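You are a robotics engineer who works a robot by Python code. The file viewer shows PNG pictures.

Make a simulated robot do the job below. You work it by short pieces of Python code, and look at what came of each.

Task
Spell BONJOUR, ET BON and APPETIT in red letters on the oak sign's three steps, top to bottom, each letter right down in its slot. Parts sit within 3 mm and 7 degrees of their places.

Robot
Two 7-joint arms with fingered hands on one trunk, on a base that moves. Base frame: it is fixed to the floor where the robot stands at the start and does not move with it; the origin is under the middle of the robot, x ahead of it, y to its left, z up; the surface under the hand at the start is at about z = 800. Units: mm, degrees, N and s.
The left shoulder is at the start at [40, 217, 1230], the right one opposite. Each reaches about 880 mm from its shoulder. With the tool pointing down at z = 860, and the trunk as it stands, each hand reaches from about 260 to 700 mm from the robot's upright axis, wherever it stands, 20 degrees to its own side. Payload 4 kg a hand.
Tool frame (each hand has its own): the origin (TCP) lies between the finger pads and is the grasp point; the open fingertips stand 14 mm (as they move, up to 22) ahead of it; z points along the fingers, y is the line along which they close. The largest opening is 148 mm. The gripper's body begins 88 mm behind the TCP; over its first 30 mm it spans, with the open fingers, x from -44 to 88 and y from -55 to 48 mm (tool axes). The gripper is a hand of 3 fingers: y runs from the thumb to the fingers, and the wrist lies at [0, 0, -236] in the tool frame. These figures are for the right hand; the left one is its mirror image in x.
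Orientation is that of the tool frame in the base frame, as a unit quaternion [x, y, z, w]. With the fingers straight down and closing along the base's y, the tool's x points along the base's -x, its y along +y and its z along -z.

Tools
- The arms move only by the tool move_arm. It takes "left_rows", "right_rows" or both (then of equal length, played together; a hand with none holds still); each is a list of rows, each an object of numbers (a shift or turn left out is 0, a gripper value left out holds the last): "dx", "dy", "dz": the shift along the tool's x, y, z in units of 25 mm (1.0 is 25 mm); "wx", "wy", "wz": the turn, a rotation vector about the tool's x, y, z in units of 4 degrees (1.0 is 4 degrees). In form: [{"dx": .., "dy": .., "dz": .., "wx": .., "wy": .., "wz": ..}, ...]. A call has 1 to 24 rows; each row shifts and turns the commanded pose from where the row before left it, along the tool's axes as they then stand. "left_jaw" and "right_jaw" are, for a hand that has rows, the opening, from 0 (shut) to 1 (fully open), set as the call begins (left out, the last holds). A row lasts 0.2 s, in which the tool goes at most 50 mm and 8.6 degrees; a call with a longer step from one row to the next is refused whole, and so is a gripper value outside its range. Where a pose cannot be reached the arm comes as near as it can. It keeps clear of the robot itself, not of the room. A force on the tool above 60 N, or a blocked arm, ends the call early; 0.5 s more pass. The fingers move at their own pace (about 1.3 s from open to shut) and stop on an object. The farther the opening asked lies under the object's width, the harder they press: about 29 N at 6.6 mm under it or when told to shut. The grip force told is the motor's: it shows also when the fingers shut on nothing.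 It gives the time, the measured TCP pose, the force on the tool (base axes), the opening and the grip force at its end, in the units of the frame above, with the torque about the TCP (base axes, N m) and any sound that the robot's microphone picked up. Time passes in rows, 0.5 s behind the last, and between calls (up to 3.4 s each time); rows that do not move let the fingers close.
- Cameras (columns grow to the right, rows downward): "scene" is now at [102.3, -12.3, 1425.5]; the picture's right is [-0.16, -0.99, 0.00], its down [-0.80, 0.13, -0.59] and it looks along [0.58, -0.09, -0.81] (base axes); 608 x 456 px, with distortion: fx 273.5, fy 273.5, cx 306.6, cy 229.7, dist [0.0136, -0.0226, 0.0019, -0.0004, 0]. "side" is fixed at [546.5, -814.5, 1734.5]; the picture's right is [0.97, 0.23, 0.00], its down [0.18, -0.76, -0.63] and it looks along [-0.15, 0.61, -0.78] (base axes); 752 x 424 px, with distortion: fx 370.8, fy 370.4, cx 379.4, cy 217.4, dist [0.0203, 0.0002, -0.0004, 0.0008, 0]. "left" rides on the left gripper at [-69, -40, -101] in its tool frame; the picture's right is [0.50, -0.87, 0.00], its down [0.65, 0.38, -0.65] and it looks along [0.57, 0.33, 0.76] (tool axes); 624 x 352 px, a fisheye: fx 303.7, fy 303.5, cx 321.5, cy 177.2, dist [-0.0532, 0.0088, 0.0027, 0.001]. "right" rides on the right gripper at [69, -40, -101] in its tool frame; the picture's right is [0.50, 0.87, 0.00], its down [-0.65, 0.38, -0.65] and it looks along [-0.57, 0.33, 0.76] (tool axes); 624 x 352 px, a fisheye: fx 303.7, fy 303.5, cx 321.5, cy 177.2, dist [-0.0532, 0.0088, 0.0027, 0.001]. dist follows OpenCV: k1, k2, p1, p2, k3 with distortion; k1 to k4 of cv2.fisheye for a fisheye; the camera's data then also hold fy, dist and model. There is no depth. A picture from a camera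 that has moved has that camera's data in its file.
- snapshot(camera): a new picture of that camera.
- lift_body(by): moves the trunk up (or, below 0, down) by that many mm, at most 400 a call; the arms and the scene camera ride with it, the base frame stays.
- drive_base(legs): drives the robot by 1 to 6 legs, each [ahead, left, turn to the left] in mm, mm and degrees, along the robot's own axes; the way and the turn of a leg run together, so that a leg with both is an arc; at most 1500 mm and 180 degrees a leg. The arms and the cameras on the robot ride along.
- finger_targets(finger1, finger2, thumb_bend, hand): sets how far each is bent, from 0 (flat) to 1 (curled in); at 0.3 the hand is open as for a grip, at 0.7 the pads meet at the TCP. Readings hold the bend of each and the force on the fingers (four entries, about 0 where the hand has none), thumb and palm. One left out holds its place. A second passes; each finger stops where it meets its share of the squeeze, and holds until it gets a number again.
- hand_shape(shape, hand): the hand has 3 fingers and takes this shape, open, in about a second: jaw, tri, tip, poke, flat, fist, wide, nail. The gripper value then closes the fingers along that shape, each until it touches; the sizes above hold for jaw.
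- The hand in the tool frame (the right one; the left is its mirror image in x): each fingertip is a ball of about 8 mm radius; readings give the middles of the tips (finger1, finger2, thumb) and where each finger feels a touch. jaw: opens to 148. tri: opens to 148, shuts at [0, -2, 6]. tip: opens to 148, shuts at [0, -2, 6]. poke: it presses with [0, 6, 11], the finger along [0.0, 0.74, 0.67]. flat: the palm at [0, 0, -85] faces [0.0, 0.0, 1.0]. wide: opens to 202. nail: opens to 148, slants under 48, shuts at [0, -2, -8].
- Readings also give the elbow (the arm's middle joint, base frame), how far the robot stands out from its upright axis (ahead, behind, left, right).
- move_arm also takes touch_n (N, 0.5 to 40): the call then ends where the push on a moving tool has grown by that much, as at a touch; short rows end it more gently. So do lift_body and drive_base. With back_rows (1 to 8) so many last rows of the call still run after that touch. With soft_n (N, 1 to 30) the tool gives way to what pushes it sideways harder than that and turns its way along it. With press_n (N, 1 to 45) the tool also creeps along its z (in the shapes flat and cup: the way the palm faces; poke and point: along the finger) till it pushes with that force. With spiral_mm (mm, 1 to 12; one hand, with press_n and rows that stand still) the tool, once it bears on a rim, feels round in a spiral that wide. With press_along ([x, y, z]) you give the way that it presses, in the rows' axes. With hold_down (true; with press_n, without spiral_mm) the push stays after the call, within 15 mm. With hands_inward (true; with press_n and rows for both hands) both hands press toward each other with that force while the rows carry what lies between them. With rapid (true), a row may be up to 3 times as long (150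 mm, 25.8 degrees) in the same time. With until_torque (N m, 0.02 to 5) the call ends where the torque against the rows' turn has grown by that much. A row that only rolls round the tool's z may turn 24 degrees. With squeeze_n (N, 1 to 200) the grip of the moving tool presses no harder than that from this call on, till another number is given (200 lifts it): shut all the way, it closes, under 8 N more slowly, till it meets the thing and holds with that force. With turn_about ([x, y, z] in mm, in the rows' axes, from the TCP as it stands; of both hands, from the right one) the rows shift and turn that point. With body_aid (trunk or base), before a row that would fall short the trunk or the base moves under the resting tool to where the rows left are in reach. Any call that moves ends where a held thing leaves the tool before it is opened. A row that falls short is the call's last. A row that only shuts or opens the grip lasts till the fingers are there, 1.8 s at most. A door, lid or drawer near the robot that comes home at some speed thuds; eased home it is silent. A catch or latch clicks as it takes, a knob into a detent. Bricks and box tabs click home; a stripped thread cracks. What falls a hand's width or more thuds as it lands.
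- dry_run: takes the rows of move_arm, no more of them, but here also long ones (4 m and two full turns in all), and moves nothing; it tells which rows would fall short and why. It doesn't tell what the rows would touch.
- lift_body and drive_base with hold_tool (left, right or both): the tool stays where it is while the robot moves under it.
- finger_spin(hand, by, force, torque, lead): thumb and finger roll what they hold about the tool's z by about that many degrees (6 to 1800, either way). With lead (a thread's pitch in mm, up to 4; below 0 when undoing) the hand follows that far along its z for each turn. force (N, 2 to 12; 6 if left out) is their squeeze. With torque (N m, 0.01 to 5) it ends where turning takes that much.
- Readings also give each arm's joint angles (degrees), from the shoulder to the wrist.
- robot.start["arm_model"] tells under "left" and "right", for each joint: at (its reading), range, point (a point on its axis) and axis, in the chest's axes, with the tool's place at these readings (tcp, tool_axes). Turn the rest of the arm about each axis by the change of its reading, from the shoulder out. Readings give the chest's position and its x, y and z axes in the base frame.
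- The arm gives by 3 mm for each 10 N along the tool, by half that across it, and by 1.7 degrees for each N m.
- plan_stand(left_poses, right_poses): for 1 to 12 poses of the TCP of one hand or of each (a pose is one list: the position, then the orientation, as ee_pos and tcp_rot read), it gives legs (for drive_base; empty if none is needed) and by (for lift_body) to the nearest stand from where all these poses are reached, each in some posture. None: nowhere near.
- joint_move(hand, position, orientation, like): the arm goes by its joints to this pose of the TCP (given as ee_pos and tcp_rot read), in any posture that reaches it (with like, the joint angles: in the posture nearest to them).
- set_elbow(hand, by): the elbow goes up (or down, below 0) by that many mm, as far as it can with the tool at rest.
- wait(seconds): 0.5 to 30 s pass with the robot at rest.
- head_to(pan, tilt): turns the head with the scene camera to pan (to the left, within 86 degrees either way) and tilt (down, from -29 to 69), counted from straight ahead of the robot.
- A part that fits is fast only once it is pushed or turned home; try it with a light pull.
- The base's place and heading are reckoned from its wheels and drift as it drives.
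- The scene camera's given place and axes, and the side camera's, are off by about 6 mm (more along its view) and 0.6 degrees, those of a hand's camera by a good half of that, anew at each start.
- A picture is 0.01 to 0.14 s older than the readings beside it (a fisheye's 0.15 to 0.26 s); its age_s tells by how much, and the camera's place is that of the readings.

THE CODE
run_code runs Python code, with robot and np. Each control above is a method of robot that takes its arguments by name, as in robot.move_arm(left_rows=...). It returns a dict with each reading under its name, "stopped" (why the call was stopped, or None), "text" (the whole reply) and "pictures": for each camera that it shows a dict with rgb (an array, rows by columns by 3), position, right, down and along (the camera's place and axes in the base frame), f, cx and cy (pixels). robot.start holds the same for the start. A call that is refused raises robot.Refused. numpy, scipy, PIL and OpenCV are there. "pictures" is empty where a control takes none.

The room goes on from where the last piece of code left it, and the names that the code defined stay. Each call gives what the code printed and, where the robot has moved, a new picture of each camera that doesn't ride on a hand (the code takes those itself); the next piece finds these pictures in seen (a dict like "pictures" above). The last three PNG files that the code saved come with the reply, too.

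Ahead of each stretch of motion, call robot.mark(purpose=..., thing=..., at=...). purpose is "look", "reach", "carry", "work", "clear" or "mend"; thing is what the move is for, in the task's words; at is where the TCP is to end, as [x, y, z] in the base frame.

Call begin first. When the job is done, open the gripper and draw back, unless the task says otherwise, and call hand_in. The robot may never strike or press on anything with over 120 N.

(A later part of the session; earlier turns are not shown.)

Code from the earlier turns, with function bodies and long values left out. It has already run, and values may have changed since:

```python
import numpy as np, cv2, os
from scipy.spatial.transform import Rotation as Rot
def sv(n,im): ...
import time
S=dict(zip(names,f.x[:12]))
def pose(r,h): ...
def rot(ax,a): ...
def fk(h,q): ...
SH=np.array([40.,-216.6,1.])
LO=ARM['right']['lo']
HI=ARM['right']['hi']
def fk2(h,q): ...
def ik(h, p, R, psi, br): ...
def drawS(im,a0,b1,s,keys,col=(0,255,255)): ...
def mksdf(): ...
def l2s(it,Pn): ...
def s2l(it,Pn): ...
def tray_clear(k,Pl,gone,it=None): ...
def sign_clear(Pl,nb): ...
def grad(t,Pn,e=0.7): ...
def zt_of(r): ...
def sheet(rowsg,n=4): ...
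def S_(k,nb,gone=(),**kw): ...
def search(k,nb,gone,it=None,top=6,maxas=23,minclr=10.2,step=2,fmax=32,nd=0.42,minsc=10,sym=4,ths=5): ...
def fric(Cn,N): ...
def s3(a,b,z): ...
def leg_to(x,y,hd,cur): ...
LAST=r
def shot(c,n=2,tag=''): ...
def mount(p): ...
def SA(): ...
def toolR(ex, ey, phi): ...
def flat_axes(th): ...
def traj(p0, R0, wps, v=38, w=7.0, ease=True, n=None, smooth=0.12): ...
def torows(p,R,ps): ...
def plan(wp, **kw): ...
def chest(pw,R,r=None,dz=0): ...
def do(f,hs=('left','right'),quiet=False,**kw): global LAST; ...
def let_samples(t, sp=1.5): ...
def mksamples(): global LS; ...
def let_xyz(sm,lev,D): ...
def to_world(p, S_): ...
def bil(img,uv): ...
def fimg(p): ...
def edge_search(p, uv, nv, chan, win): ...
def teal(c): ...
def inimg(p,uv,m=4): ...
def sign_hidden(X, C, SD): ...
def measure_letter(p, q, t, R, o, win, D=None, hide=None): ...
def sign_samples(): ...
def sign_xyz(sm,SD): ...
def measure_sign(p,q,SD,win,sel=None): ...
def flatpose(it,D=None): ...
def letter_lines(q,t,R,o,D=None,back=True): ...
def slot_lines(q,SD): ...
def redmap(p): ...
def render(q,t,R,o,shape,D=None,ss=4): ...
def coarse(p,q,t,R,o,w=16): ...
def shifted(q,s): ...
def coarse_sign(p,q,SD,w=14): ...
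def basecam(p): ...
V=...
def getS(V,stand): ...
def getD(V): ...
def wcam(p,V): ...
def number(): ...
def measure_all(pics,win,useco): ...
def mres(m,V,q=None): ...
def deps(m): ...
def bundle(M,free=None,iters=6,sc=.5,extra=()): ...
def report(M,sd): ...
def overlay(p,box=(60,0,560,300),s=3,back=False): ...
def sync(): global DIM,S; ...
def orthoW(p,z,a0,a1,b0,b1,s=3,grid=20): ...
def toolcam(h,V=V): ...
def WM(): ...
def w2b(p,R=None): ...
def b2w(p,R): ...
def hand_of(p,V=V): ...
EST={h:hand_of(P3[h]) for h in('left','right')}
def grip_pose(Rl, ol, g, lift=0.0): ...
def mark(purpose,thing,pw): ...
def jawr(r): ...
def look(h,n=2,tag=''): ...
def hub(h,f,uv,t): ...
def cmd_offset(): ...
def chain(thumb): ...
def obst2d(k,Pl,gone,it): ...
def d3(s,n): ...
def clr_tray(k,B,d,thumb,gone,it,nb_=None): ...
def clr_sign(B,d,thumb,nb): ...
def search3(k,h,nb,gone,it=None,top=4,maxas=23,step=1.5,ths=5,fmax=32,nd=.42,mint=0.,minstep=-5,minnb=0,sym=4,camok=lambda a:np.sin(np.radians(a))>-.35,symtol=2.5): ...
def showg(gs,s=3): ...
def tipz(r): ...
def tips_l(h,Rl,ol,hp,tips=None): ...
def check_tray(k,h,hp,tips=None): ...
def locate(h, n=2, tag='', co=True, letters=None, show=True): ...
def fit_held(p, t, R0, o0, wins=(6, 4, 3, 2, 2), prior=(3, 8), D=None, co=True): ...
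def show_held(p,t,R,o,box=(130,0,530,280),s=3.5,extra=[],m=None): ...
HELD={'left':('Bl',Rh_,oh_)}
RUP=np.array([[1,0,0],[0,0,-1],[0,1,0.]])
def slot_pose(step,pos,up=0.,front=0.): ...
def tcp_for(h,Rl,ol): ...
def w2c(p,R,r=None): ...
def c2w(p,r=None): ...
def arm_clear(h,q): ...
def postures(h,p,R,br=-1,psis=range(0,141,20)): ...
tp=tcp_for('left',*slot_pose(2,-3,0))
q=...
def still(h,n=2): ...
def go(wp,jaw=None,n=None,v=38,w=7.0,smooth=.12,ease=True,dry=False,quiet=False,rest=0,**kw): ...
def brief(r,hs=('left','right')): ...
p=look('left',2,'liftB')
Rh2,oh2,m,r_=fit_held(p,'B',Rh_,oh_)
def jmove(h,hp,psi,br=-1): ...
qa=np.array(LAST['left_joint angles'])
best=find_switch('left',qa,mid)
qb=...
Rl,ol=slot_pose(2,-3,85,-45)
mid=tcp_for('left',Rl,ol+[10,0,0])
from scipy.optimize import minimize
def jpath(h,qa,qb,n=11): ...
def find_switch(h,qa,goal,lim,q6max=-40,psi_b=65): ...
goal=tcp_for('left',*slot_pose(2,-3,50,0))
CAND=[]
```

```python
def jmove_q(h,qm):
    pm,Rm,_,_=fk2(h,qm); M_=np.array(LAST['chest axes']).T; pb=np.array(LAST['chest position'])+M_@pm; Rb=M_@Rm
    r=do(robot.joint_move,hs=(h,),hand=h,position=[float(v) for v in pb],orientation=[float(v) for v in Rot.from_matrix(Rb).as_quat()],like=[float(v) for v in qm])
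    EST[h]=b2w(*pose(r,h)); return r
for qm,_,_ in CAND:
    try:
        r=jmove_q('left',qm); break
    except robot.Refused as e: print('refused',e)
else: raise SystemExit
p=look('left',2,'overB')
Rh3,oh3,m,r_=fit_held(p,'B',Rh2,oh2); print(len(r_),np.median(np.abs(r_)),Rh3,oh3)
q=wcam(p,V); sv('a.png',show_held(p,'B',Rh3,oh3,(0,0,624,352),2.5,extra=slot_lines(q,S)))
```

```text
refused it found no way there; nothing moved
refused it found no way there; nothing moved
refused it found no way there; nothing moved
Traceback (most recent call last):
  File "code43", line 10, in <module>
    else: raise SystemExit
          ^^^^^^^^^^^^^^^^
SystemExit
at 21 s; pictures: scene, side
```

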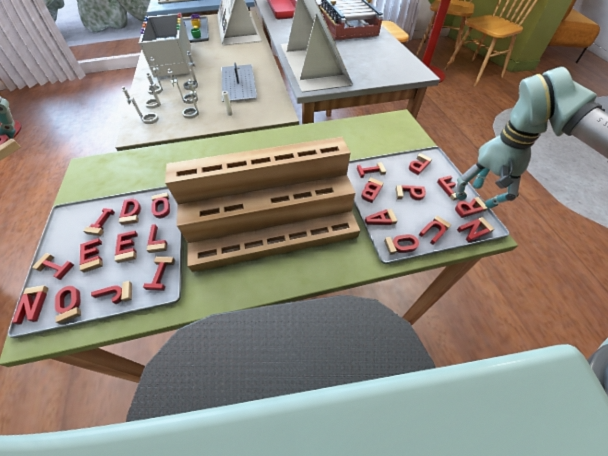

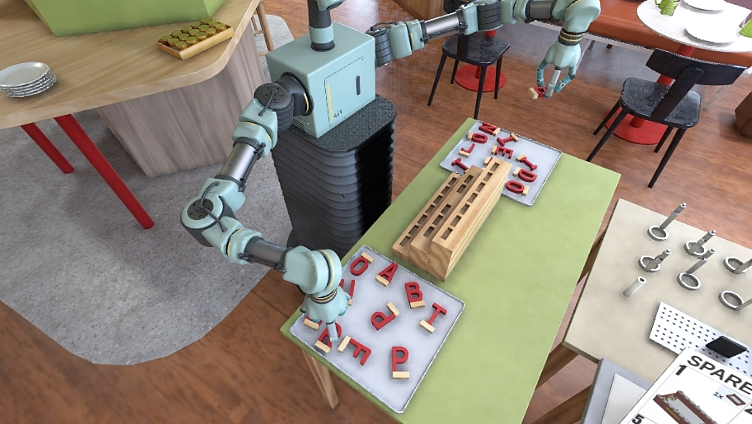

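```python
def fkw(h,q):
    pm,Rm,_,_=fk2(h,q); return c2w(pm)[0],WM()[0]@np.array(LAST['chest axes']).T@Rm
def dry_poses(h,ps,start=None):
    t=robot.dry_run(**{h+'_rows':torows(*(start or fkw(h,np.array(LAST[h+'_joint angles']))),ps)})['text']
    return '; '.join(l for l in t.split('\n') if 'fingertips' not in l)[:330]
print('direct',go({'left':[goal]},dry=True))
qb=ik('left',*w2c(*goal),65,-1)
for qm in [CAND[0][0],qb]:
    ps=[fkw('left',qa+(qm-qa)*s) for s in np.linspace(0,1,19)[1:]]
    ps+=traj(*ps[-1],[goal],n=6)
    print(dry_poses('left',ps))
print(LAST['text'])
```

```text
direct ('left hand would fall short: row 11, 12, 13, 14, 15, 16 (row 11: joint 3, 5 at its end (1 is at the shoulder); short by 16.0 mm and 6.0 degrees; another posture of the arm reaches the last pose; with body_aid the robot looks for a place from which the rows are in reach)', 16)
left hand would fall short: row 20, 21, 22, 23, 24 (row 20: joint 5 at its end (1 is at the shoulder); short by 14.0 mm and 5.0 degrees; another posture of the arm reaches the last pose; with body_aid the robot looks for a place from which the rows are in reach)
every row is in reach
t: 21.5
left_ee_pos: [830.3, 318.3, 1087.3]
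left_tcp_rot: [0.808, -0.589, 0.003, -0.003]
left_wrist_force: [0.2, -0.5, -0.3]
left_torque: [-0.02, -0.01, -0.05]
left_finger_gap: 37.3
left_gripper_force: 10.3
left_shape: jaw
left_bend: [0.61, 0.62, 0.61]
left_finger forces: [9.5, 11.2, 0.0, 0.0, 0.4, 0.0]
left_fingertips: [[-22.1, 13.1, 4.8], [21.7, 10.2, 4.6], [-0.2, -21.6, 3.3]]
left_touch: [[-18.4, 12.0, 4.7], [17.5, 10.7, 4.4], [-0.2, -14.0, 3.7]]
left_joint angles: [110.0, 50.6, -91.6, 62.8, -137.5, 137.5, 5.4]
left_elbow: [606.5, 469.0, 1238.1]
right_ee_pos: [337.4, -479.7, 872.1]
right_tcp_rot: [0.712, 0.702, -0.002, -0.003]
right_wrist_force: [0.4, 0.1, -1.2]
right_torque: [0.02, 0.02, -0.03]
right_finger_gap: 51.4
right_gripper_force: 0.0
right_shape: jaw
right_bend: [0.56, 0.56, 0.56]
right_finger forces: [0.0, 0.0, 0.0, 0.0, 0.1, 0.0]
right_fingertips: [[28.6, 17.7, 5.6], [-29.5, 17.0, 5.9], [0.2, -32.6, 6.0]]
right_joint angles: [71.5, 67.6, -70.7, 87.4, -133.8, 112.1, 135.4]
right_elbow: [62.9, -406.8, 1106.2]
left joints allow a turn about the tool's z of: [180.0, -180.0]
trunk travel left (down, up): [-320.0, 185.0]
robot x, y, heading: [132.1, 168.3, -27.0]
stands out: [609.0, 276.0, 557.0, 610.0]
chest position: [138.4, 165.9, 1149.7]
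chest axes: [[0.8892, -0.4575, -0.0043], [0.4575, 0.8892, 0.0003], [0.0037, -0.0022, 1.0]]
head pan, tilt: [-9.0, 53.9]
at 21 s; pictures: scene, side
```

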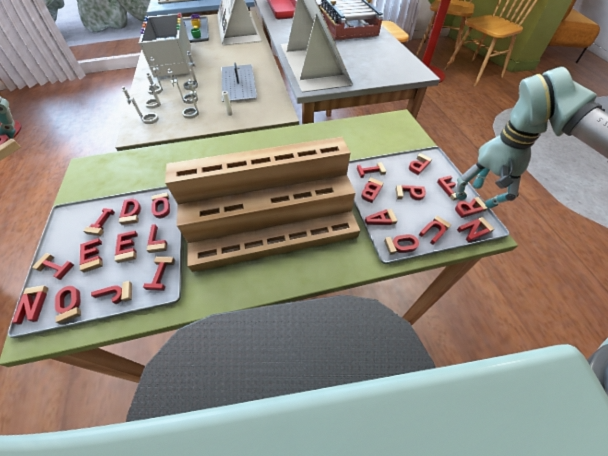

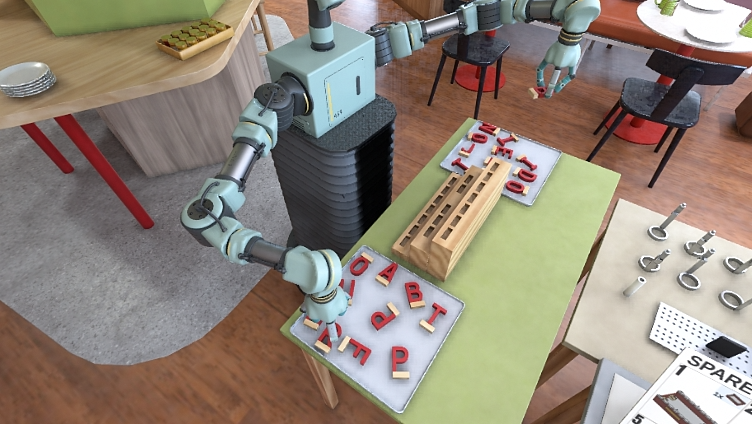

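```python
mid=tcp_for('left',*slot_pose(2,-3,75,-10))
back=(np.array([-380,0,950.]),toolR(*flat_axes(0),90))
for psi in(50,65,80):
    qb=ik('left',*w2c(*mid),psi,-1); Q=qa+(qb-qa)*np.linspace(0,1,21)[1:,None]; ps=[fkw('left',q) for q in Q]
    print(psi,dry_poses('left',ps),'|| then down:',dry_poses('left',ps+[back]))
    print('   ',[(tuple(p_[0].round().astype(int).tolist()),arm_clear('left',q)[1]) for p_,q in list(zip(ps,Q))[1::2]])
    print('   max step',max(np.linalg.norm(a[0]-b[0]) for a,b in zip(ps,ps[1:])),max(np.degrees(Rot.from_matrix(a[1].T@b[1]).magnitude()) for a,b in zip(ps,ps[1:])))
```

```text
50 every row is in reach || then down: left hand would fall short: row 21 (row 21: joint 4 at its end (1 is at the shoulder); short by 273.0 mm and 119.0 degrees; another posture of the arm reaches the last pose; with body_aid the robot looks for a place from which the rows are in reach)
    [((-356, 217, 1053), 162), ((-239, 243, 1038), 81), ((-118, 235, 1053), 44), ((-26, 206, 1100), 55), ((19, 178, 1160), 62), ((16, 167, 1209), 52), ((-18, 172, 1223), 64), ((-64, 179, 1197), 79), ((-110, 172, 1143), 52), ((-153, 143, 1082), 36)]
   max step 62.33632974649008 18.484602568958998
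65 every row is in reach || then down: left hand would fall short: row 21 (row 21: joint 4 at its end (1 is at the shoulder); short by 273.0 mm and 119.0 degrees; another posture of the arm reaches the last pose; with body_aid the robot looks for a place from which the rows are in reach)
    [((-364, 217, 1056), 170), ((-254, 245, 1044), 94), ((-139, 242, 1060), 52), ((-49, 218, 1104), 61), ((-4, 194, 1159), 71), ((-3, 185, 1200), 56), ((-31, 188, 1208), 64), ((-71, 190, 1180), 69), ((-113, 176, 1130), 44), ((-153, 143, 1082), 43)]
   max step 59.470094343925 17.51812583354282
80 every row is in reach || then down: left hand would fall short: row 21 (row 21: joint 4 at its end (1 is at the shoulder); short by 273.0 mm and 119.0 degrees; another posture of the arm reaches the last pose; with body_aid the robot looks for a place from which the rows are in reach)
    [((-370, 217, 1061), 176), ((-264, 247, 1052), 105), ((-151, 247, 1069), 63), ((-64, 226, 1111), 69), ((-19, 206, 1161), 84), ((-15, 200, 1194), 64), ((-39, 202, 1195), 68), ((-76, 200, 1163), 60), ((-117, 180, 1118), 37), ((-153, 143, 1082), 43)]
   max step 57.854201742951595 16.65350997967257
at 21 s; pictures: scene, side
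```

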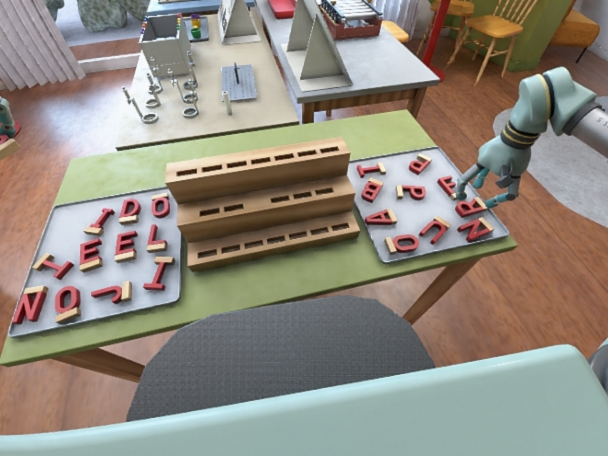

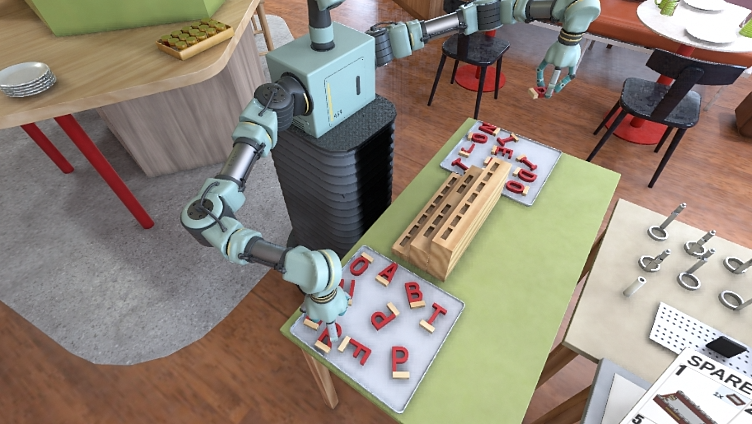

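```python
def minrot(a,b):
    c=np.cross(a,b); s=np.linalg.norm(c); return Rot.from_rotvec(c/(s+1e-12)*np.arctan2(s,a@b)).as_matrix()
def zpath(Wp,Zp,R0,R1,extra=0):
    # wrist points and tool directions -> poses, the roll spread evenly
    Rs=[R0]
    for z in Zp[1:]: Rs.append(minrot(Rs[-1][:,2],z/np.linalg.norm(z))@Rs[-1])
    tw=Rot.from_matrix(Rs[-1].T@R1).as_rotvec()[2]+2*np.pi*extra; n=len(Rs)-1
    Rs=[R@rot([0,0,1],tw*i/n) for i,R in enumerate(Rs)]
    return [(w+236*R[:,2],R) for w,R in zip(Wp,Rs)],np.degrees(tw)
def wrist(hp): return hp[0]-236*hp[1][:,2]
def forearm(h,W,psi):
    for R in(np.diag([-1.,1,-1])@np.eye(3),RUP@np.diag([1,-1,-1.])):
        q=ik(h,*w2c(W+236*R[:,2],R),psi,1)
        if q is not None:
            _,_,E,Wc=fk2(h,q); a=fk(h,q)[3][4]; a=a*np.sign(a@(Wc-E)); return WM()[0]@np.array(LAST['chest axes']).T@a
from scipy.interpolate import CubicSpline
def switch_path(h,start,goal,f,psi,over,n=20):
    Wa,Wb=wrist(start),wrist(goal); f2=f+(1-f)*.4; zs=forearm(h,Wa+(Wb-Wa)*f,psi); z2=forearm(h,Wa+(Wb-Wa)*f2,psi); 
    side=goal[1][:,2]-z2*(goal[1][:,2]@z2); side/=np.linalg.norm(side); upv=np.array([0,0,1.])-z2*z2[2]
    z2=z2+np.tan(np.radians(over))*(upv+.5*side)
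    ss=np.linspace(0,1,n+1); Zp=CubicSpline([0,f,f2,1],[start[1][:,2],zs,z2/np.linalg.norm(z2),goal[1][:,2]],bc_type='natural')(ss)
    return zpath(Wa+(Wb-Wa)*ss[:,None],Zp,start[1],goal[1])
def wpath(start,goal,n=4):
    Wa,Wb=wrist(start),wrist(goal); rv=Rot.from_matrix(start[1].T@goal[1]).as_rotvec(); out=[]
    for s in np.arange(1,n+1)/n:
        R=start[1]@Rot.from_rotvec(rv*s).as_matrix(); out.append((Wa+(Wb-Wa)*s+236*R[:,2],R))
    return out
start=fkw('left',qa); back=(np.array([-380,60,950.]),toolR(*flat_axes(0),90))
print('psi now',[(ps_,ik('left',*w2c(*start),ps_,1).round()[:3].tolist()) for ps_ in(75,85)])
for f in(.45,.6):
    for psi in(60,70,80,90,100):
        ps,tw=switch_path('left',start,mid,f,psi,18)
        tot=sum(np.degrees(Rot.from_matrix(a[1].T@b[1]).magnitude()) for a,b in zip(ps,ps[1:]))
        print(f,psi,round(tw),round(tot),'zmin',min(p_[0][2] for p_ in ps).round(),'zmax',max(p_[0][2] for p_ in ps).round(),dry_poses('left',ps[1:]+wpath(mid,back))[:110])
```

```text
psi now [(75, [104.0, 50.0, -80.0]), (85, [111.0, 51.0, -94.0])]
0.45 60 124 249 zmin 1079.0 zmax 1338.0 left hand would fall short: row 23, 24 (row 23: joint 7 at its end (1 is at the shoulder); short by 46.0 mm an
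0.45 70 119 239 zmin 1079.0 zmax 1308.0 left hand would fall short: row 23, 24 (row 23: joint 7 at its end (1 is at the shoulder); short by 45.0 mm an
0.45 80 114 228 zmin 1079.0 zmax 1275.0 left hand would fall short: row 23, 24 (row 23: joint 3, 7 at its end (1 is at the shoulder); short by 38.0 mm
0.45 90 109 216 zmin 1079.0 zmax 1239.0 left hand would fall short: row 17, 18, 19, 20, 21, 22 (row 17: joint 5 at its end (1 is at the shoulder); sho
0.45 100 102 204 zmin 1079.0 zmax 1201.0 left hand would fall short: row 17, 18, 19, 20, 21, 22 (row 17: joint 5 at its end (1 is at the shoulder); sho
0.6 60 142 260 zmin 1074.0 zmax 1305.0 left hand would fall short: row 24 (row 24: joint 6, 7 at its end (1 is at the shoulder); short by 8.0 mm and 
0.6 70 136 249 zmin 1074.0 zmax 1276.0 left hand would fall short: row 23, 24 (row 23: joint 7 at its end (1 is at the shoulder); short by 44.0 mm an
0.6 80 130 239 zmin 1073.0 zmax 1245.0 left hand would fall short: row 23, 24 (row 23: joint 3, 7 at its end (1 is at the shoulder); short by 38.0 mm
0.6 90 123 228 zmin 1071.0 zmax 1209.0 left hand would fall short: row 23, 24 (row 23: joint 3, 7 at its end (1 is at the shoulder); short by 38.0 mm
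0.6 100 115 217 zmin 1068.0 zmax 1169.0 left hand would fall short: row 18, 19, 20, 21, 22 (row 18: joint 5 at its end (1 is at the shoulder); short b
at 21 s; pictures: scene, side
```

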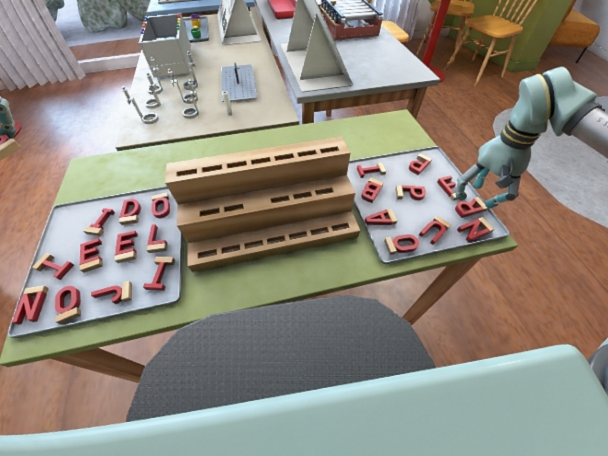

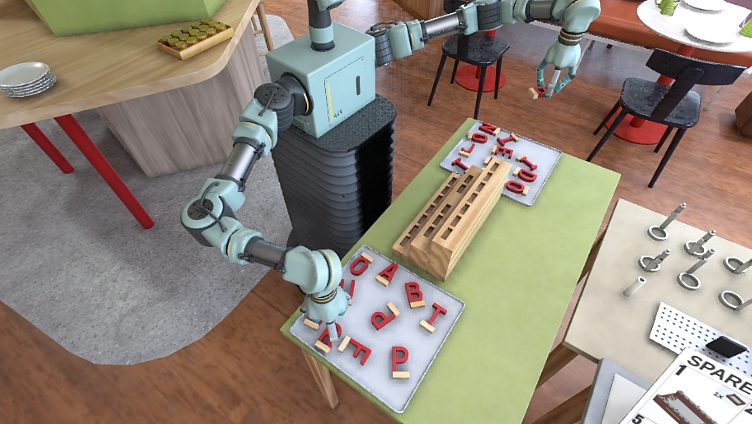

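```python
def resample(ps,v=42,w=7.9,ease=True,n=None):
    X=np.array([p_[0] for p_ in ps]); RR=Rot.from_matrix([p_[1] for p_ in ps])
    from scipy.spatial.transform import Slerp
    dt=np.maximum(np.linalg.norm(np.diff(X,axis=0),axis=1)/v,np.degrees((RR[:-1].inv()*RR[1:]).magnitude())/w)+1e-6; T=np.r_[0,np.cumsum(dt)]
    N=n or int(np.ceil(T[-1]+(1.4 if ease else 0))); N=max(N,2); wg=np.ones(N)
    if ease and N>=3:
        wg[0]=wg[-1]=.45
        if N>=6: wg[1]=wg[-2]=.85
    s=np.clip(np.cumsum(wg)/wg.sum()*T[-1],0,T[-1]); Rn=Slerp(T,RR)(s).as_matrix()
    return [(np.array([np.interp(a,T,X[:,j]) for j in range(3)]),R) for a,R in zip(s,Rn)]
def run(T,jaw=None,rest=0,quiet=False,split=None,**kw):
    rows={h+'_rows':torows(*EST[h],T[h]) for h in T}; N=max(len(x) for x in rows.values())+rest
    rows={k:x+[dict(dx=0.)]*(N-len(x)) for k,x in rows.items()}
    cuts=[0]+(split or list(range(24,N,24)))+[N]
    for i,j in zip(cuts,cuts[1:]):
        a={k:x[i:j] for k,x in rows.items()}
        if jaw and i==0: a.update({h+'_jaw':float(j_) for h,j_ in jaw.items()})
        r=do(robot.move_arm,quiet=True,**a,**kw)
        if r['stopped']: break
        if j<N and any(np.linalg.norm(b2w(*pose(r,h))[0]-T[h][min(j,len(T[h]))-1][0])>12 for h in T): print('!! off the path'); break
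    if not quiet: brief(r,tuple(T))
    for h in T:
        m=b2w(*pose(r,h))
        if r['stopped'] or np.linalg.norm(m[0]-T[h][-1][0])>7: EST[h]=m; print('!!',h,r['stopped'],'off by',m[0]-T[h][-1][0])
        else: EST[h]=T[h][-1]
    return r
back=(np.array([-380,60,950.]),toolR(*flat_axes(90),90))
EST['left']=start
ps,tw=switch_path('left',start,mid,.6,76,18,n=20); print(dry_poses('left',ps[1:]+wpath(mid,back)))
ps,tw=switch_path('left',start,mid,.6,76,18,n=80); T=resample(ps); print(len(T),dry_poses('left',T[:24]))
mark('carry','letter B',tp[0])
r=run({'left':T},rest=1)
p=look('left',2,'overB')
Rh3,oh3,m,r_=fit_held(p,'B',Rh2,oh2); print(len(r_),np.median(np.abs(r_)),Rh3,oh3)
q=wcam(p,V); sv('a.png',show_held(p,'B',Rh3,oh3,(0,0,624,352),2.5,extra=slot_lines(q,S)))
```

```text
every row is in reach
33 every row is in reach
t 29.0 stopped: None | chest z 1149.2
  left abz [ -53.2  102.  1203.5] F [0.4, 0.2, -0.2] gap 37.8 grip 9.7 q [  28  -11   -1  137 -164   68  -36] elbow [-164. -174.  850.]
     ff [12.2 13.6  4.4] tips [[-22.4, 12.3, 5.0], [21.0, 10.9, 3.6], [-0.5, -19.4, 3.0]] touch [[-17.5, 11.9, 3.5], [17.1, 10.7, 4.8], [-0.1, -13.0, 3.1]]
  extra {'left hand out of reach, approached as far as the arm can': "row 3 (row 3: the arm would meet the robot's body; short by 19.0 mm and 5.0 degrees)"}
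!! left None off by [ 99.82 -41.36 121.88]
97 0.16571099116005383 [[ 1.   -0.09 -0.01]
 [-0.09 -1.   -0.01]
 [-0.    0.01 -1.  ]] [ 4.81 46.    1.9 ]
at 29 s; pictures: scene, side, a.png
```

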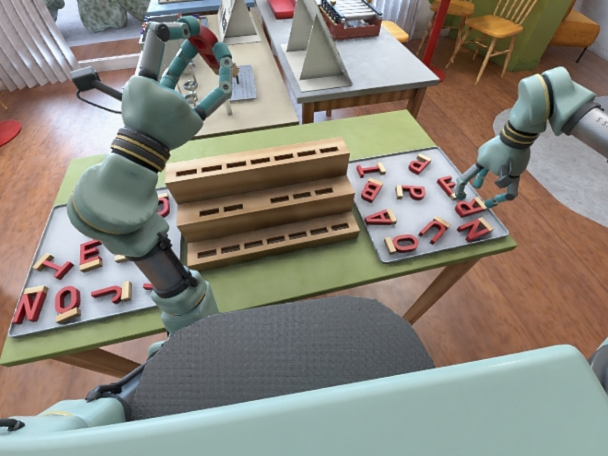

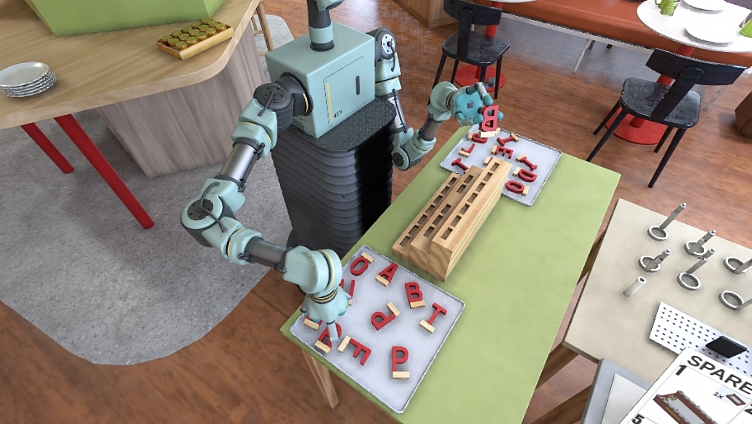

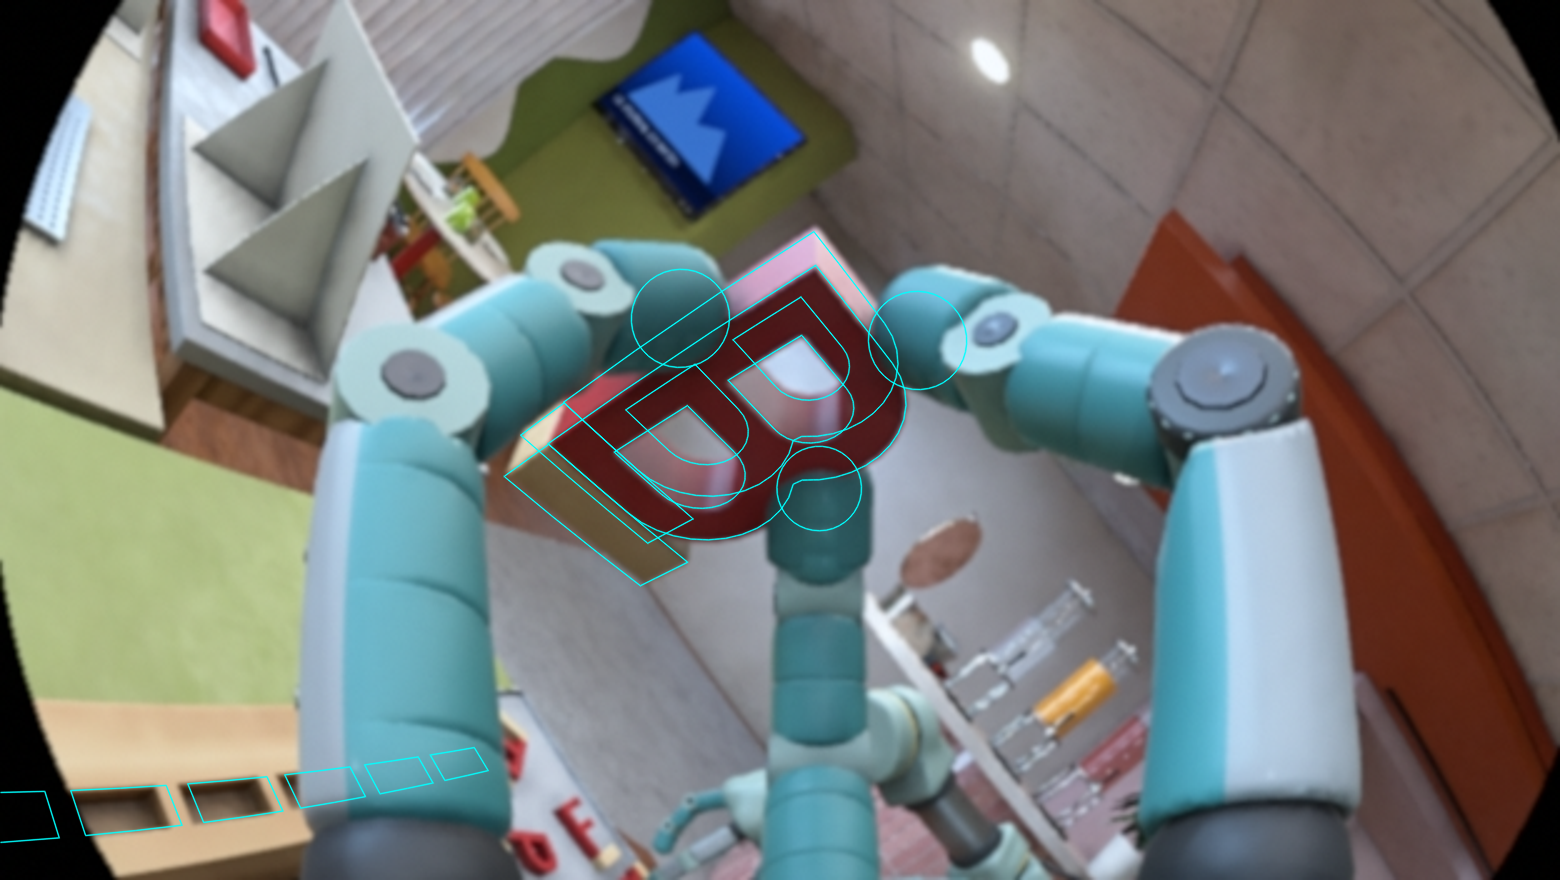

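```python
HELD['left']=('Bl',Rh3,oh3); qa=np.array(LAST['left_joint angles']); print(qa,arm_clear('left',qa),wrist(EST['left']),EST['left'][1][:,2])
mid=tcp_for('left',*slot_pose(2,-3,85,-15))
for psi in(30,50,70):
    qb=ik('left',*w2c(*mid),psi,-1); dev,sink,X=jpath('left',qa,qb)
    print(psi,qb.round(),round(dev),round(sink),[(tuple(x.round().astype(int).tolist()),arm_clear('left',qa+(qb-qa)*s)) for x,s in zip(X[::2],np.linspace(0,1,6))])
```

```text
[  28.2  -11.    -0.6  136.9 -163.8   67.7  -36.1] (-42, 6) [-185.87  -66.94 1105.63] [0.56 0.72 0.41]
30 [  34.   16.  -32.  139.    9. -103. -119.] 242 0 [((-53, 102, 1204), (-42, 6)), ((-61, 9, 1301), (-21, -2)), ((-130, -31, 1341), (-4, -7)), ((-187, 25, 1319), (11, -8)), ((-183, 113, 1229), (27, -6)), ((-153, 147, 1093), (42, 0))]
50 [  45.   28.  -48.  139.   16. -114.  -95.] 259 0 [((-53, 102, 1204), (-42, 6)), ((-47, -6, 1312), (-13, -6)), ((-104, -50, 1354), (10, -3)), ((-144, 16, 1336), (33, 3)), ((-138, 112, 1238), (56, 20)), ((-153, 147, 1093), (72, 43))]
70 [  61.   37.  -69.  139.   25. -125.  -71.] 291 0 [((-53, 102, 1204), (-42, 6)), ((-27, -30, 1326), (-8, -3)), ((-68, -80, 1369), (21, 9)), ((-81, -2, 1349), (50, 43)), ((-80, 105, 1236), (80, 82)), ((-153, 147, 1093), (72, 47))]
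at 29 s; pictures: none, as the robot has not moved
```

```python
qb=ik('left',*w2c(*mid),60,-1)
qh=qa+(qb-qa)*.62; qh[:4]=qa[:4]+(qb-qa)[:4]*.8
for qm in(qb,qh): print(qm.round(),np.round(jpath('left',qa,qm)[:2]),[arm_clear('left',qa+(qm-qa)*s) for s in np.linspace(0,1,6)])
mark('mend','letter B',mid[0])
for qm in(qb,qh):
    try:
        r=jmove_q('left',qm); break
    except robot.Refused as e: print('refused',e)
```

```text
[  52.   33.  -58.  139.   20. -119.  -83.] [273.   0.] [(-42, 6), (-10, -5), (16, 0), (42, 19), (68, 48), (72, 47)]
[ 47.  24. -47. 138. -50. -48. -65.] [154.   0.] [(-42, 6), (-15, -5), (6, -3), (27, 5), (47, 24), (68, 48)]
refused it found no way there; nothing moved
refused it found no way there; nothing moved
at 29 s; pictures: scene, side
```

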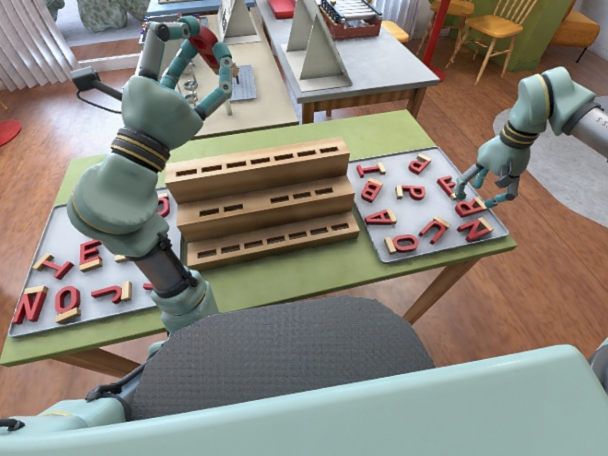

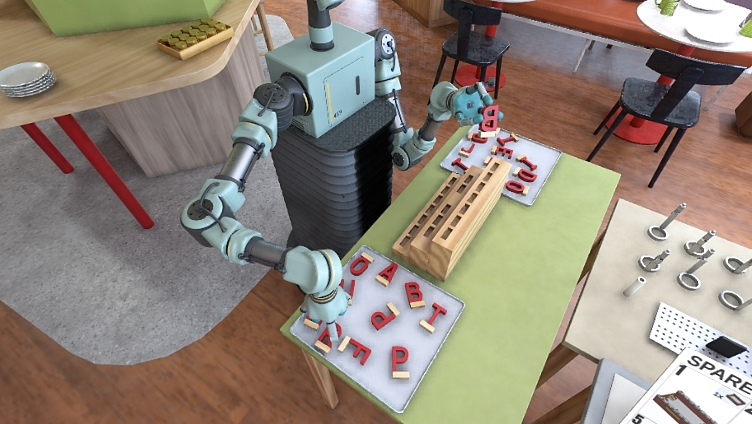

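```python
qs=qa.copy(); qs[:4]=qa[:4]+(qb-qa)[:4]*.8; qs[4:]=qa[4:]+(qb-qa)[4:]*.25; qs[0]+=8
print(qs.round(),np.round(jpath('left',qa,qs)[:2]),[arm_clear('left',qa+(qs-qa)*s) for s in np.linspace(0,1,6)],fkw('left',qs)[0])
try: r=jmove_q('left',qs)
except robot.Refused as e: print('refused',e)
```

```text
[  55.   24.  -47.  138. -118.   21.  -48.] [70.  0.] [(-42, 6), (-15, -3), (7, 2), (29, 24), (52, 54), (75, 87)] [  75.01 -119.63 1243.51]
refused it found no way there; nothing moved
at 29 s; pictures: scene, side
```

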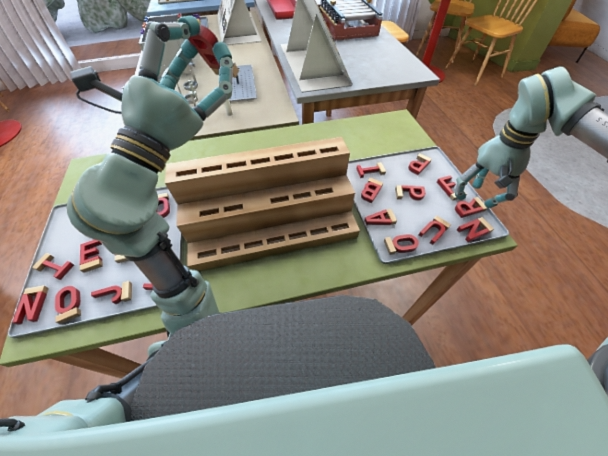

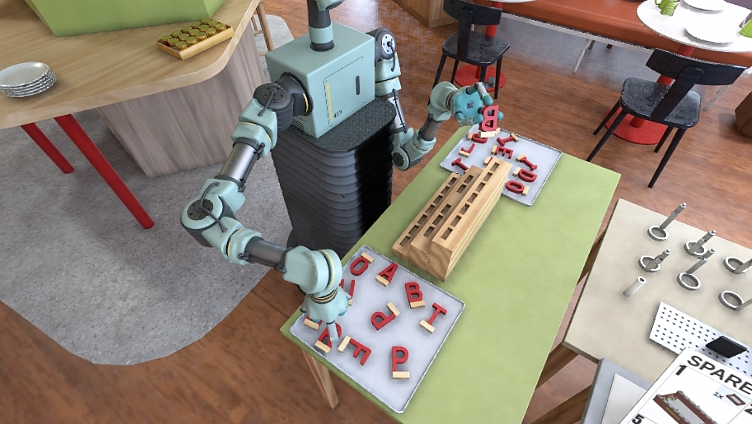

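```python
def jac(h,q):
    p,R,pts,axs=fk(h,q); return p,R,np.vstack([np.cross(axs,p-pts).T/1000,axs.T])
def psi_of(h,q):
    _,_,E,W=fk2('right',q); n=(W-SH)/np.linalg.norm(W-SH); dn=np.array([0,0,-1.])+n*n[2]; dn/=np.linalg.norm(dn); e=E-SH
    return np.degrees(np.arctan2(e@np.cross(dn,n),e@dn))
def sim(h,q0,ps,k=0.,qn=None,sub=3,Wt=np.ones(7),trace=False):
    # ps: poses in the sign frame; least-norm steps, with a pull k toward qn
    q=np.array(q0,float); p0,R0,_,_=fk(h,q); pw,Rw=fkw(h,q); M_=(WM()[0]@np.array(LAST['chest axes']).T).T; out=[]; prev=(pw,Rw)
    for pn,Rn in ps:
        rv=Rot.from_matrix(prev[1].T@Rn).as_rotvec()
        for s in np.arange(1,sub+1)/sub:
            pt=p0+M_@(prev[0]+(pn-prev[0])*s-pw); Rt=R0@Rw.T@prev[1]@Rot.from_rotvec(rv*s).as_matrix()
            for it in range(3):
                p,R,J=jac(h,q); e=np.r_[(pt-p)/1000,Rot.from_matrix(Rt@R.T).as_rotvec()]; fr=np.ones(7)*Wt
                for _ in range(3):
                    Jw=J*fr; Ji=(Jw.T@np.linalg.inv(Jw@Jw.T+1e-5*np.eye(6)))*fr[:,None]; dq=np.degrees(Ji@e)
                    if it==0 and k: dq+=(np.eye(7)-Ji@J)@((fr>0)*k/sub*(qn-q))
                    bad=((q+dq<LO)|(q+dq>HI))&(fr>0)
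                    if not bad.any(): break
                    fr[bad]=0
                q=np.clip(q+np.clip(dq,-15,15),LO,HI)
        prev=(pn,Rn); out.append(q.copy())
    return np.array(out) if trace else q
D_=[('left',[97.6,38.2,-88.1,103.2,-121.8,116.7,-63.6],[98,52,-86,54,-135,124,-2],21),('left',[97,52,-84,54,-137,126,-2],[82,48,-79,42,-133,109,2],9),('left',[76,46,-76,39,-131,101,6],[110,50.6,-91.6,62.8,-137.5,137.5,5.4],11),
('right',[97.4,44.5,-73.7,119.6,-124.2,134.1,118.3],[88,63,-69,113,-135,138,156],21),('right',[89,63,-69,113,-135,138,156],[71.4,67.7,-70.7,87.5,-133.7,112.1,135.4],9)]
for h,a,b,n in D_:
    a=np.array(a);b=np.array(b); ps=traj(*fkw(h,a),[fkw(h,b)],n=n)
    print(h,'psi',psi_of(h,a).round(),'->',psi_of(h,b).round(),'sim',[psi_of(h,sim(h,a,ps,k,(LO+HI)/2)).round() for k in(0,.02,.05)])
q0=np.array([110,50.6,-91.6,62.8,-137.5,137.5,5.4]); tr_=sim('left',q0,T[:27],trace=True)
for q in tr_[2::3]: print(q.round(),psi_of('left',q).round())
print(psi_of('left',qa))
```

```text
left psi 89.0 -> 82.0 sim [np.float64(81.0), np.float64(90.0), np.float64(98.0)]
left psi 81.0 -> 84.0 sim [np.float64(83.0), np.float64(88.0), np.float64(93.0)]
left psi 84.0 -> 83.0 sim [np.float64(82.0), np.float64(87.0), np.float64(91.0)]
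right psi 79.0 -> 76.0 sim [np.float64(76.0), np.float64(79.0), np.float64(82.0)]
right psi 75.0 -> 84.0 sim [np.float64(85.0), np.float64(85.0), np.float64(85.0)]
[  99.   53.  -75.   74. -128.  126.   13.] 74.0
[  86.   53.  -57.   86. -116.  107.   21.] 64.0
[  74.   51.  -43.   95. -108.   88.   24.] 57.0
[  65.   47.  -33.  104. -105.   70.   22.] 50.0
[  56.   41.  -26.  114. -105.   54.   16.] 44.0
[  49.   35.  -22.  122. -105.   41.    5.] 39.0
[  43.   28.  -22.  130. -109.   28.   -8.] 35.0
[  35.   15.  -18.  135. -150.   40.   -3.] 22.0
[  26.  -15.    5.  135. -163.   69.  -45.] -16.0
-9.490634127194394
at 29 s; pictures: none, as the robot has not moved
```

```python
def flow(h,qa,qbs,gain=np.ones(7),step=2.):
    q=np.array(qa,float); Q=[q.copy()]
    for j,qb in enumerate(qbs):
        for i in range(300):
            _,_,J=jac(h,q); nv=np.linalg.svd(J)[2][-1]; d=(qb-q)*gain; d=d-nv*(nv@d)
            if np.linalg.norm(d)<(3 if j==len(qbs)-1 else 35): break
            q=np.clip(q+d/np.linalg.norm(d)*step,LO,HI); Q.append(q.copy())
    return np.array(Q)
def rate(h,q0,T):
    Q=sim(h,q0,T,trace=True); cl=np.array([arm_clear(h,q) for q in Q]); return Q,cl
def try_flow(h,qa,goal,qbs,gain=np.ones(7),**kw):
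    Q=flow(h,qa,qbs,gain); ps=[fkw(h,q) for q in Q]; ps=ps+wpath(ps[-1],goal,6); T=resample(ps,**kw); Qs,cl=rate(h,qa,T); return T,Qs,cl
OPT=[]
for psi in(40,70,100):
    qb=ik('left',*w2c(*mid),psi,-1)
    for gi,gain in enumerate([np.ones(7),np.array([3,3,3,2,1,1,1.]),np.array([2,2,2,2,1,2,1.]),np.array([2,2,2,2,2,1,1.])]):
        T_,Qs,cl=try_flow('left',qa,mid,[qb],gain); OPT.append((T_,Qs,cl))
        X=np.array([p_[0] for p_ in T_]); print(len(OPT)-1,psi,gi,len(T_),Qs[-1].round(),'psi',psi_of('left',Qs[-1]).round(),'clear',cl[:,0].min(),cl[:,1].min(),'box',X.min(0).round(),X.max(0).round())
```

```text
0 40 0 25 [  31.   11.  -27.  139.    7.  -99. -128.] psi 23.0 clear -53 -7 box [-200.  -41. 1093.] [ -44.  147. 1359.]
1 40 1 24 [   7.  -22.   26.  131. -164.   55.  -65.] psi -30.0 clear -68 -7 box [-153. -113. 1093.] [   9.  147. 1325.]
2 40 2 40 [  25.   -5.  -14.  139.    5.  -89. -152.] psi 1.0 clear -58 -7 box [-321. -117. 1093.] [ -53.  147. 1357.]
3 40 3 39 [  50.   32.  -56.  139.   19. -118.  -86.] psi 57.0 clear -58 -1 box [-160. -171. 1093.] [  -8.  147. 1399.]
4 70 0 33 [  43.   27.  -46.  139.   15. -113.  -98.] psi 48.0 clear -55 1 box [-153. -121. 1093.] [  -3.  147. 1440.]
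5 70 1 34 [   3.   -9.   20.  144. -162.   72.  -42.] psi -12.0 clear -68 -8 box [-153. -259. 1093.] [ 106.  147. 1286.]
6 70 2 43 [  32.   13.  -29.  139.    8. -101. -124.] psi 26.0 clear -55 -4 box [-219. -145. 1093.] [ -37.  147. 1388.]
7 70 3 52 [  77.   39.  -89.  139.   35. -132.  -50.] psi 86.0 clear -55 0 box [-153. -292. 1092.] [  58.  147. 1362.]
8 100 0 45 [  70.   39.  -80.  139.   31. -129.  -59.] psi 79.0 clear -55 4 box [-153. -261. 1055.] [ 158.  147. 1413.]
9 100 1 48 [  51.   33.  -50.  127. -163.   73.   16.] psi 55.0 clear -41 2 box [-153. -354.  998.] [ 147.  147. 1304.]
10 100 2 47 [  47.   30.  -52.  139.   17. -116.  -91.] psi 54.0 clear -42 -1 box [-153. -214. 1093.] [  71.  147. 1414.]
11 100 3 65 [ 112.   28. -132.  139.   55. -140.   -4.] psi 125.0 clear -58 2 box [-153. -411. 1035.] [ 154.  147. 1325.]
at 29 s; pictures: none, as the robot has not moved
```

```python
def dirv(az,el): az,el=np.radians([az,el]); return np.array([np.sin(az)*np.cos(el),np.cos(az)*np.cos(el),np.sin(el)])
def swing(start,goal,x,n=40):
    Wa,Wb=wrist(start),wrist(goal); ss=np.linspace(0,1,n+1); kn=[0,1/3,2/3,1]
    Zp=CubicSpline(kn,[start[1][:,2],dirv(x[0],x[1]),dirv(x[2],x[3]),goal[1][:,2]],bc_type='natural')(ss)
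    Wp=CubicSpline(kn,[Wa,Wa+(Wb-Wa)/3+x[4:7],Wa+(Wb-Wa)*2/3+x[7:10],Wb],bc_type='natural')(ss)
    ps,tw=zpath(Wp,Zp,start[1],goal[1]); ex=CubicSpline(kn,[0,x[10],x[11],0],bc_type='natural')(ss)
    return [(p_,R@rot([0,0,1],np.radians(e))) for (p_,R),e in zip(ps,ex)]
def swing_cost(h,qa,start,goal,x,psi=(40,80),zmin=1060,full=False,c0=0):
    T_=resample(swing(start,goal,x)); Q=sim(h,qa,T_,sub=2,trace=True); cl=np.array([arm_clear(h,q) for q in Q]); X=np.array([p_[0] for p_ in T_]); i=np.arange(len(Q))
    err=max(np.linalg.norm(fkw(h,q)[0]-p_[0]) for q,p_ in list(zip(Q,T_))[1::2]); pf=psi_of(h,Q[-1])
    mg=np.minimum(Q-LO,HI-Q)[3:]; mg[:,3]+=4
    c=len(T_)+np.linalg.norm(np.diff(X,axis=0),axis=1).sum()/100+60*(Q[-1,5]>0)+.3*max(Q[:,5].min(),0)+.5*max(err-5,0)+.3*max(psi[0]-pf,0)+.3*max(pf-psi[1],0)+.4*np.maximum(np.minimum(c0+5*i,0)-cl[:,0],0).max()+.5*np.maximum(np.minimum(6+3*i,25)-cl[:,1],0).max()+.3*max(zmin-X[:,2].min(),0)+.2*max(-120-X[:,1].min(),0)+.7*max(7-mg.min(),0)+.3*max(np.abs(np.diff(Q,axis=0)).max()-22,0)
    return (c,T_,Q,cl) if full else c
def es(f,x0,sig,n=14,pop=24,seed=0):
    rng=np.random.default_rng(seed); x=np.array(x0,float); sig=np.array(sig,float); best=(f(x),x)
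    for g in range(n):
        Xs=x+rng.normal(0,1,(pop,len(x)))*sig; cs=np.array([f(a) for a in Xs]); o=np.argsort(cs)[:5]
        if cs[o[0]]<best[0]: best=(cs[o[0]],Xs[o[0]])
        el=np.vstack([Xs[o],best[1]]); sig=.6*sig+.4*np.sqrt(((el-x)**2).mean(0)); x=el.mean(0)
    return best
t0=time.time(); start=fkw('left',qa)
b=es(lambda x:swing_cost('left',qa,start,mid,x,c0=-42),[10,80,-30,55,-20,20,40,-20,20,40,0,0],[30,18,30,18,30,30,30,30,30,30,25,25],n=12,pop=20)
c,T2,Q,cl=swing_cost('left',qa,start,mid,b[1],full=True,c0=-42); print(time.time()-t0,c,b[1].round(),len(T2))
for q,p_,k in list(zip(Q,T2,cl))[::2]: print(q.round(),psi_of('left',q).round(),p_[0].round(),k)
```

```text
37.441370248794556 38.520292335260955 [  40.   82.   13.   36.  -25.   50. -139.  -58.   18.   -8.   14.  -50.] 29
[  27.  -11.   -1.  136. -160.   62.  -39.] -9.0 [ -55.  100. 1206.] [-43   9]
[  22.   -7.   -3.  133. -140.   40.  -51.] -5.0 [ -70.   86. 1214.] [-37  23]
[  22.   13.  -19.  129. -100.   -2.  -69.] 20.0 [ -93.   62. 1219.] [36 19]
[  27.   28.  -36.  124. -113.  -41.  -41.] 42.0 [-124.   31. 1215.] [79 23]
[  24.   29.  -36.  119. -119.  -64.  -25.] 43.0 [-170.    2. 1196.] [80 30]
[  24.   30.  -34.  121. -111.  -59.  -18.] 43.0 [-187.   21. 1209.] [84 32]
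[ 25.  31. -31. 126. -99. -48. -19.] 42.0 [-188.   47. 1224.] [86 31]
[ 26.  29. -26. 130. -79. -37. -31.] 38.0 [-187.   75. 1233.] [82 26]
[ 29.  31. -27. 134. -45. -42. -47.] 40.0 [-183.  102. 1235.] [86 28]
[ 36.  33. -30. 138. -15. -59. -54.] 43.0 [-177.  127. 1222.] [92 39]
[ 40.  32. -34. 140.  -1. -77. -62.] 45.0 [-170.  141. 1193.] [91 44]
[ 42.  32. -39. 140.   5. -90. -71.] 47.0 [-165.  146. 1165.] [89 47]
[  44.   31.  -44.  140.    9. -100.  -80.] 49.0 [-160.  148. 1138.] [86 49]
[  45.   30.  -48.  139.   13. -109.  -88.] 51.0 [-156.  148. 1110.] [77 49]
[  46.   29.  -50.  139.   16. -115.  -93.] 52.0 [-153.  147. 1093.] [71 47]
at 29 s; pictures: none, as the robot has not moved
```

```python
EST['left']=start; print(dry_poses('left',T2[:24]))
mark('carry','letter B',tp[0])
r=run({'left':T2[:10]}); print(Q[9].round())
assert r['left_joint angles'][5]<-20
print(dry_poses('left',T2[10:],T2[9]))
r=run({'left':T2[10:]},rest=1)
p=look('left',2,'overB')
Rh4,oh4,m,r_=fit_held(p,'B',Rh3,oh3); print(len(r_),np.median(np.abs(r_)),Rh4,oh4)
q=wcam(p,V); sv('a.png',show_held(p,'B',Rh4,oh4,(0,0,624,352),2.5,extra=slot_lines(q,S)))
```

```text
left hand would fall short: row 2, 3, 4, 5, 6, 7, 8, 9, 10, 11, 12, 13, 14, 15, 16, 17, 18, 19, 20, 21, 22, 23, 24 (row 2: the arm would meet the robot's body; short by 9.0 mm and 7.0 degrees; another posture of the arm reaches the last pose; with body_aid the robot looks for a place from which the rows are in reach)
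t 29.9 stopped: None | chest z 1149.2
  left abz [ -53.3  101.9 1202.7] F [-0.2, 0.1, 0.1] gap 38.7 grip 9.8 q [  28  -11   -1  137 -162   66  -37] elbow [-163. -176.  846.]
     ff [ 9.7 11.2  0.7] tips [[-22.4, 12.3, 5.0], [21.0, 10.9, 3.6], [0.1, -21.1, 2.6]] touch [[-18.4, 12.3, 4.7], [16.2, 11.0, 4.8], [0.2, -14.2, 3.2]]
  extra {'left hand out of reach, approached as far as the arm can': "row 2 (row 2: the arm would meet the robot's body; short by 9.0 mm and 7.0 degrees)"}
!! left None off by [129.78  92.92   2.47]
[  24.   30.  -35.  120. -116.  -63.  -20.]
Traceback (most recent call last):
  File "code54", line 5, in <module>
    assert r['left_joint angles'][5]<-20
           ^^^^^^^^^^^^^^^^^^^^^^^^^^^^^
AssertionError
at 30 s; pictures: scene, side
```

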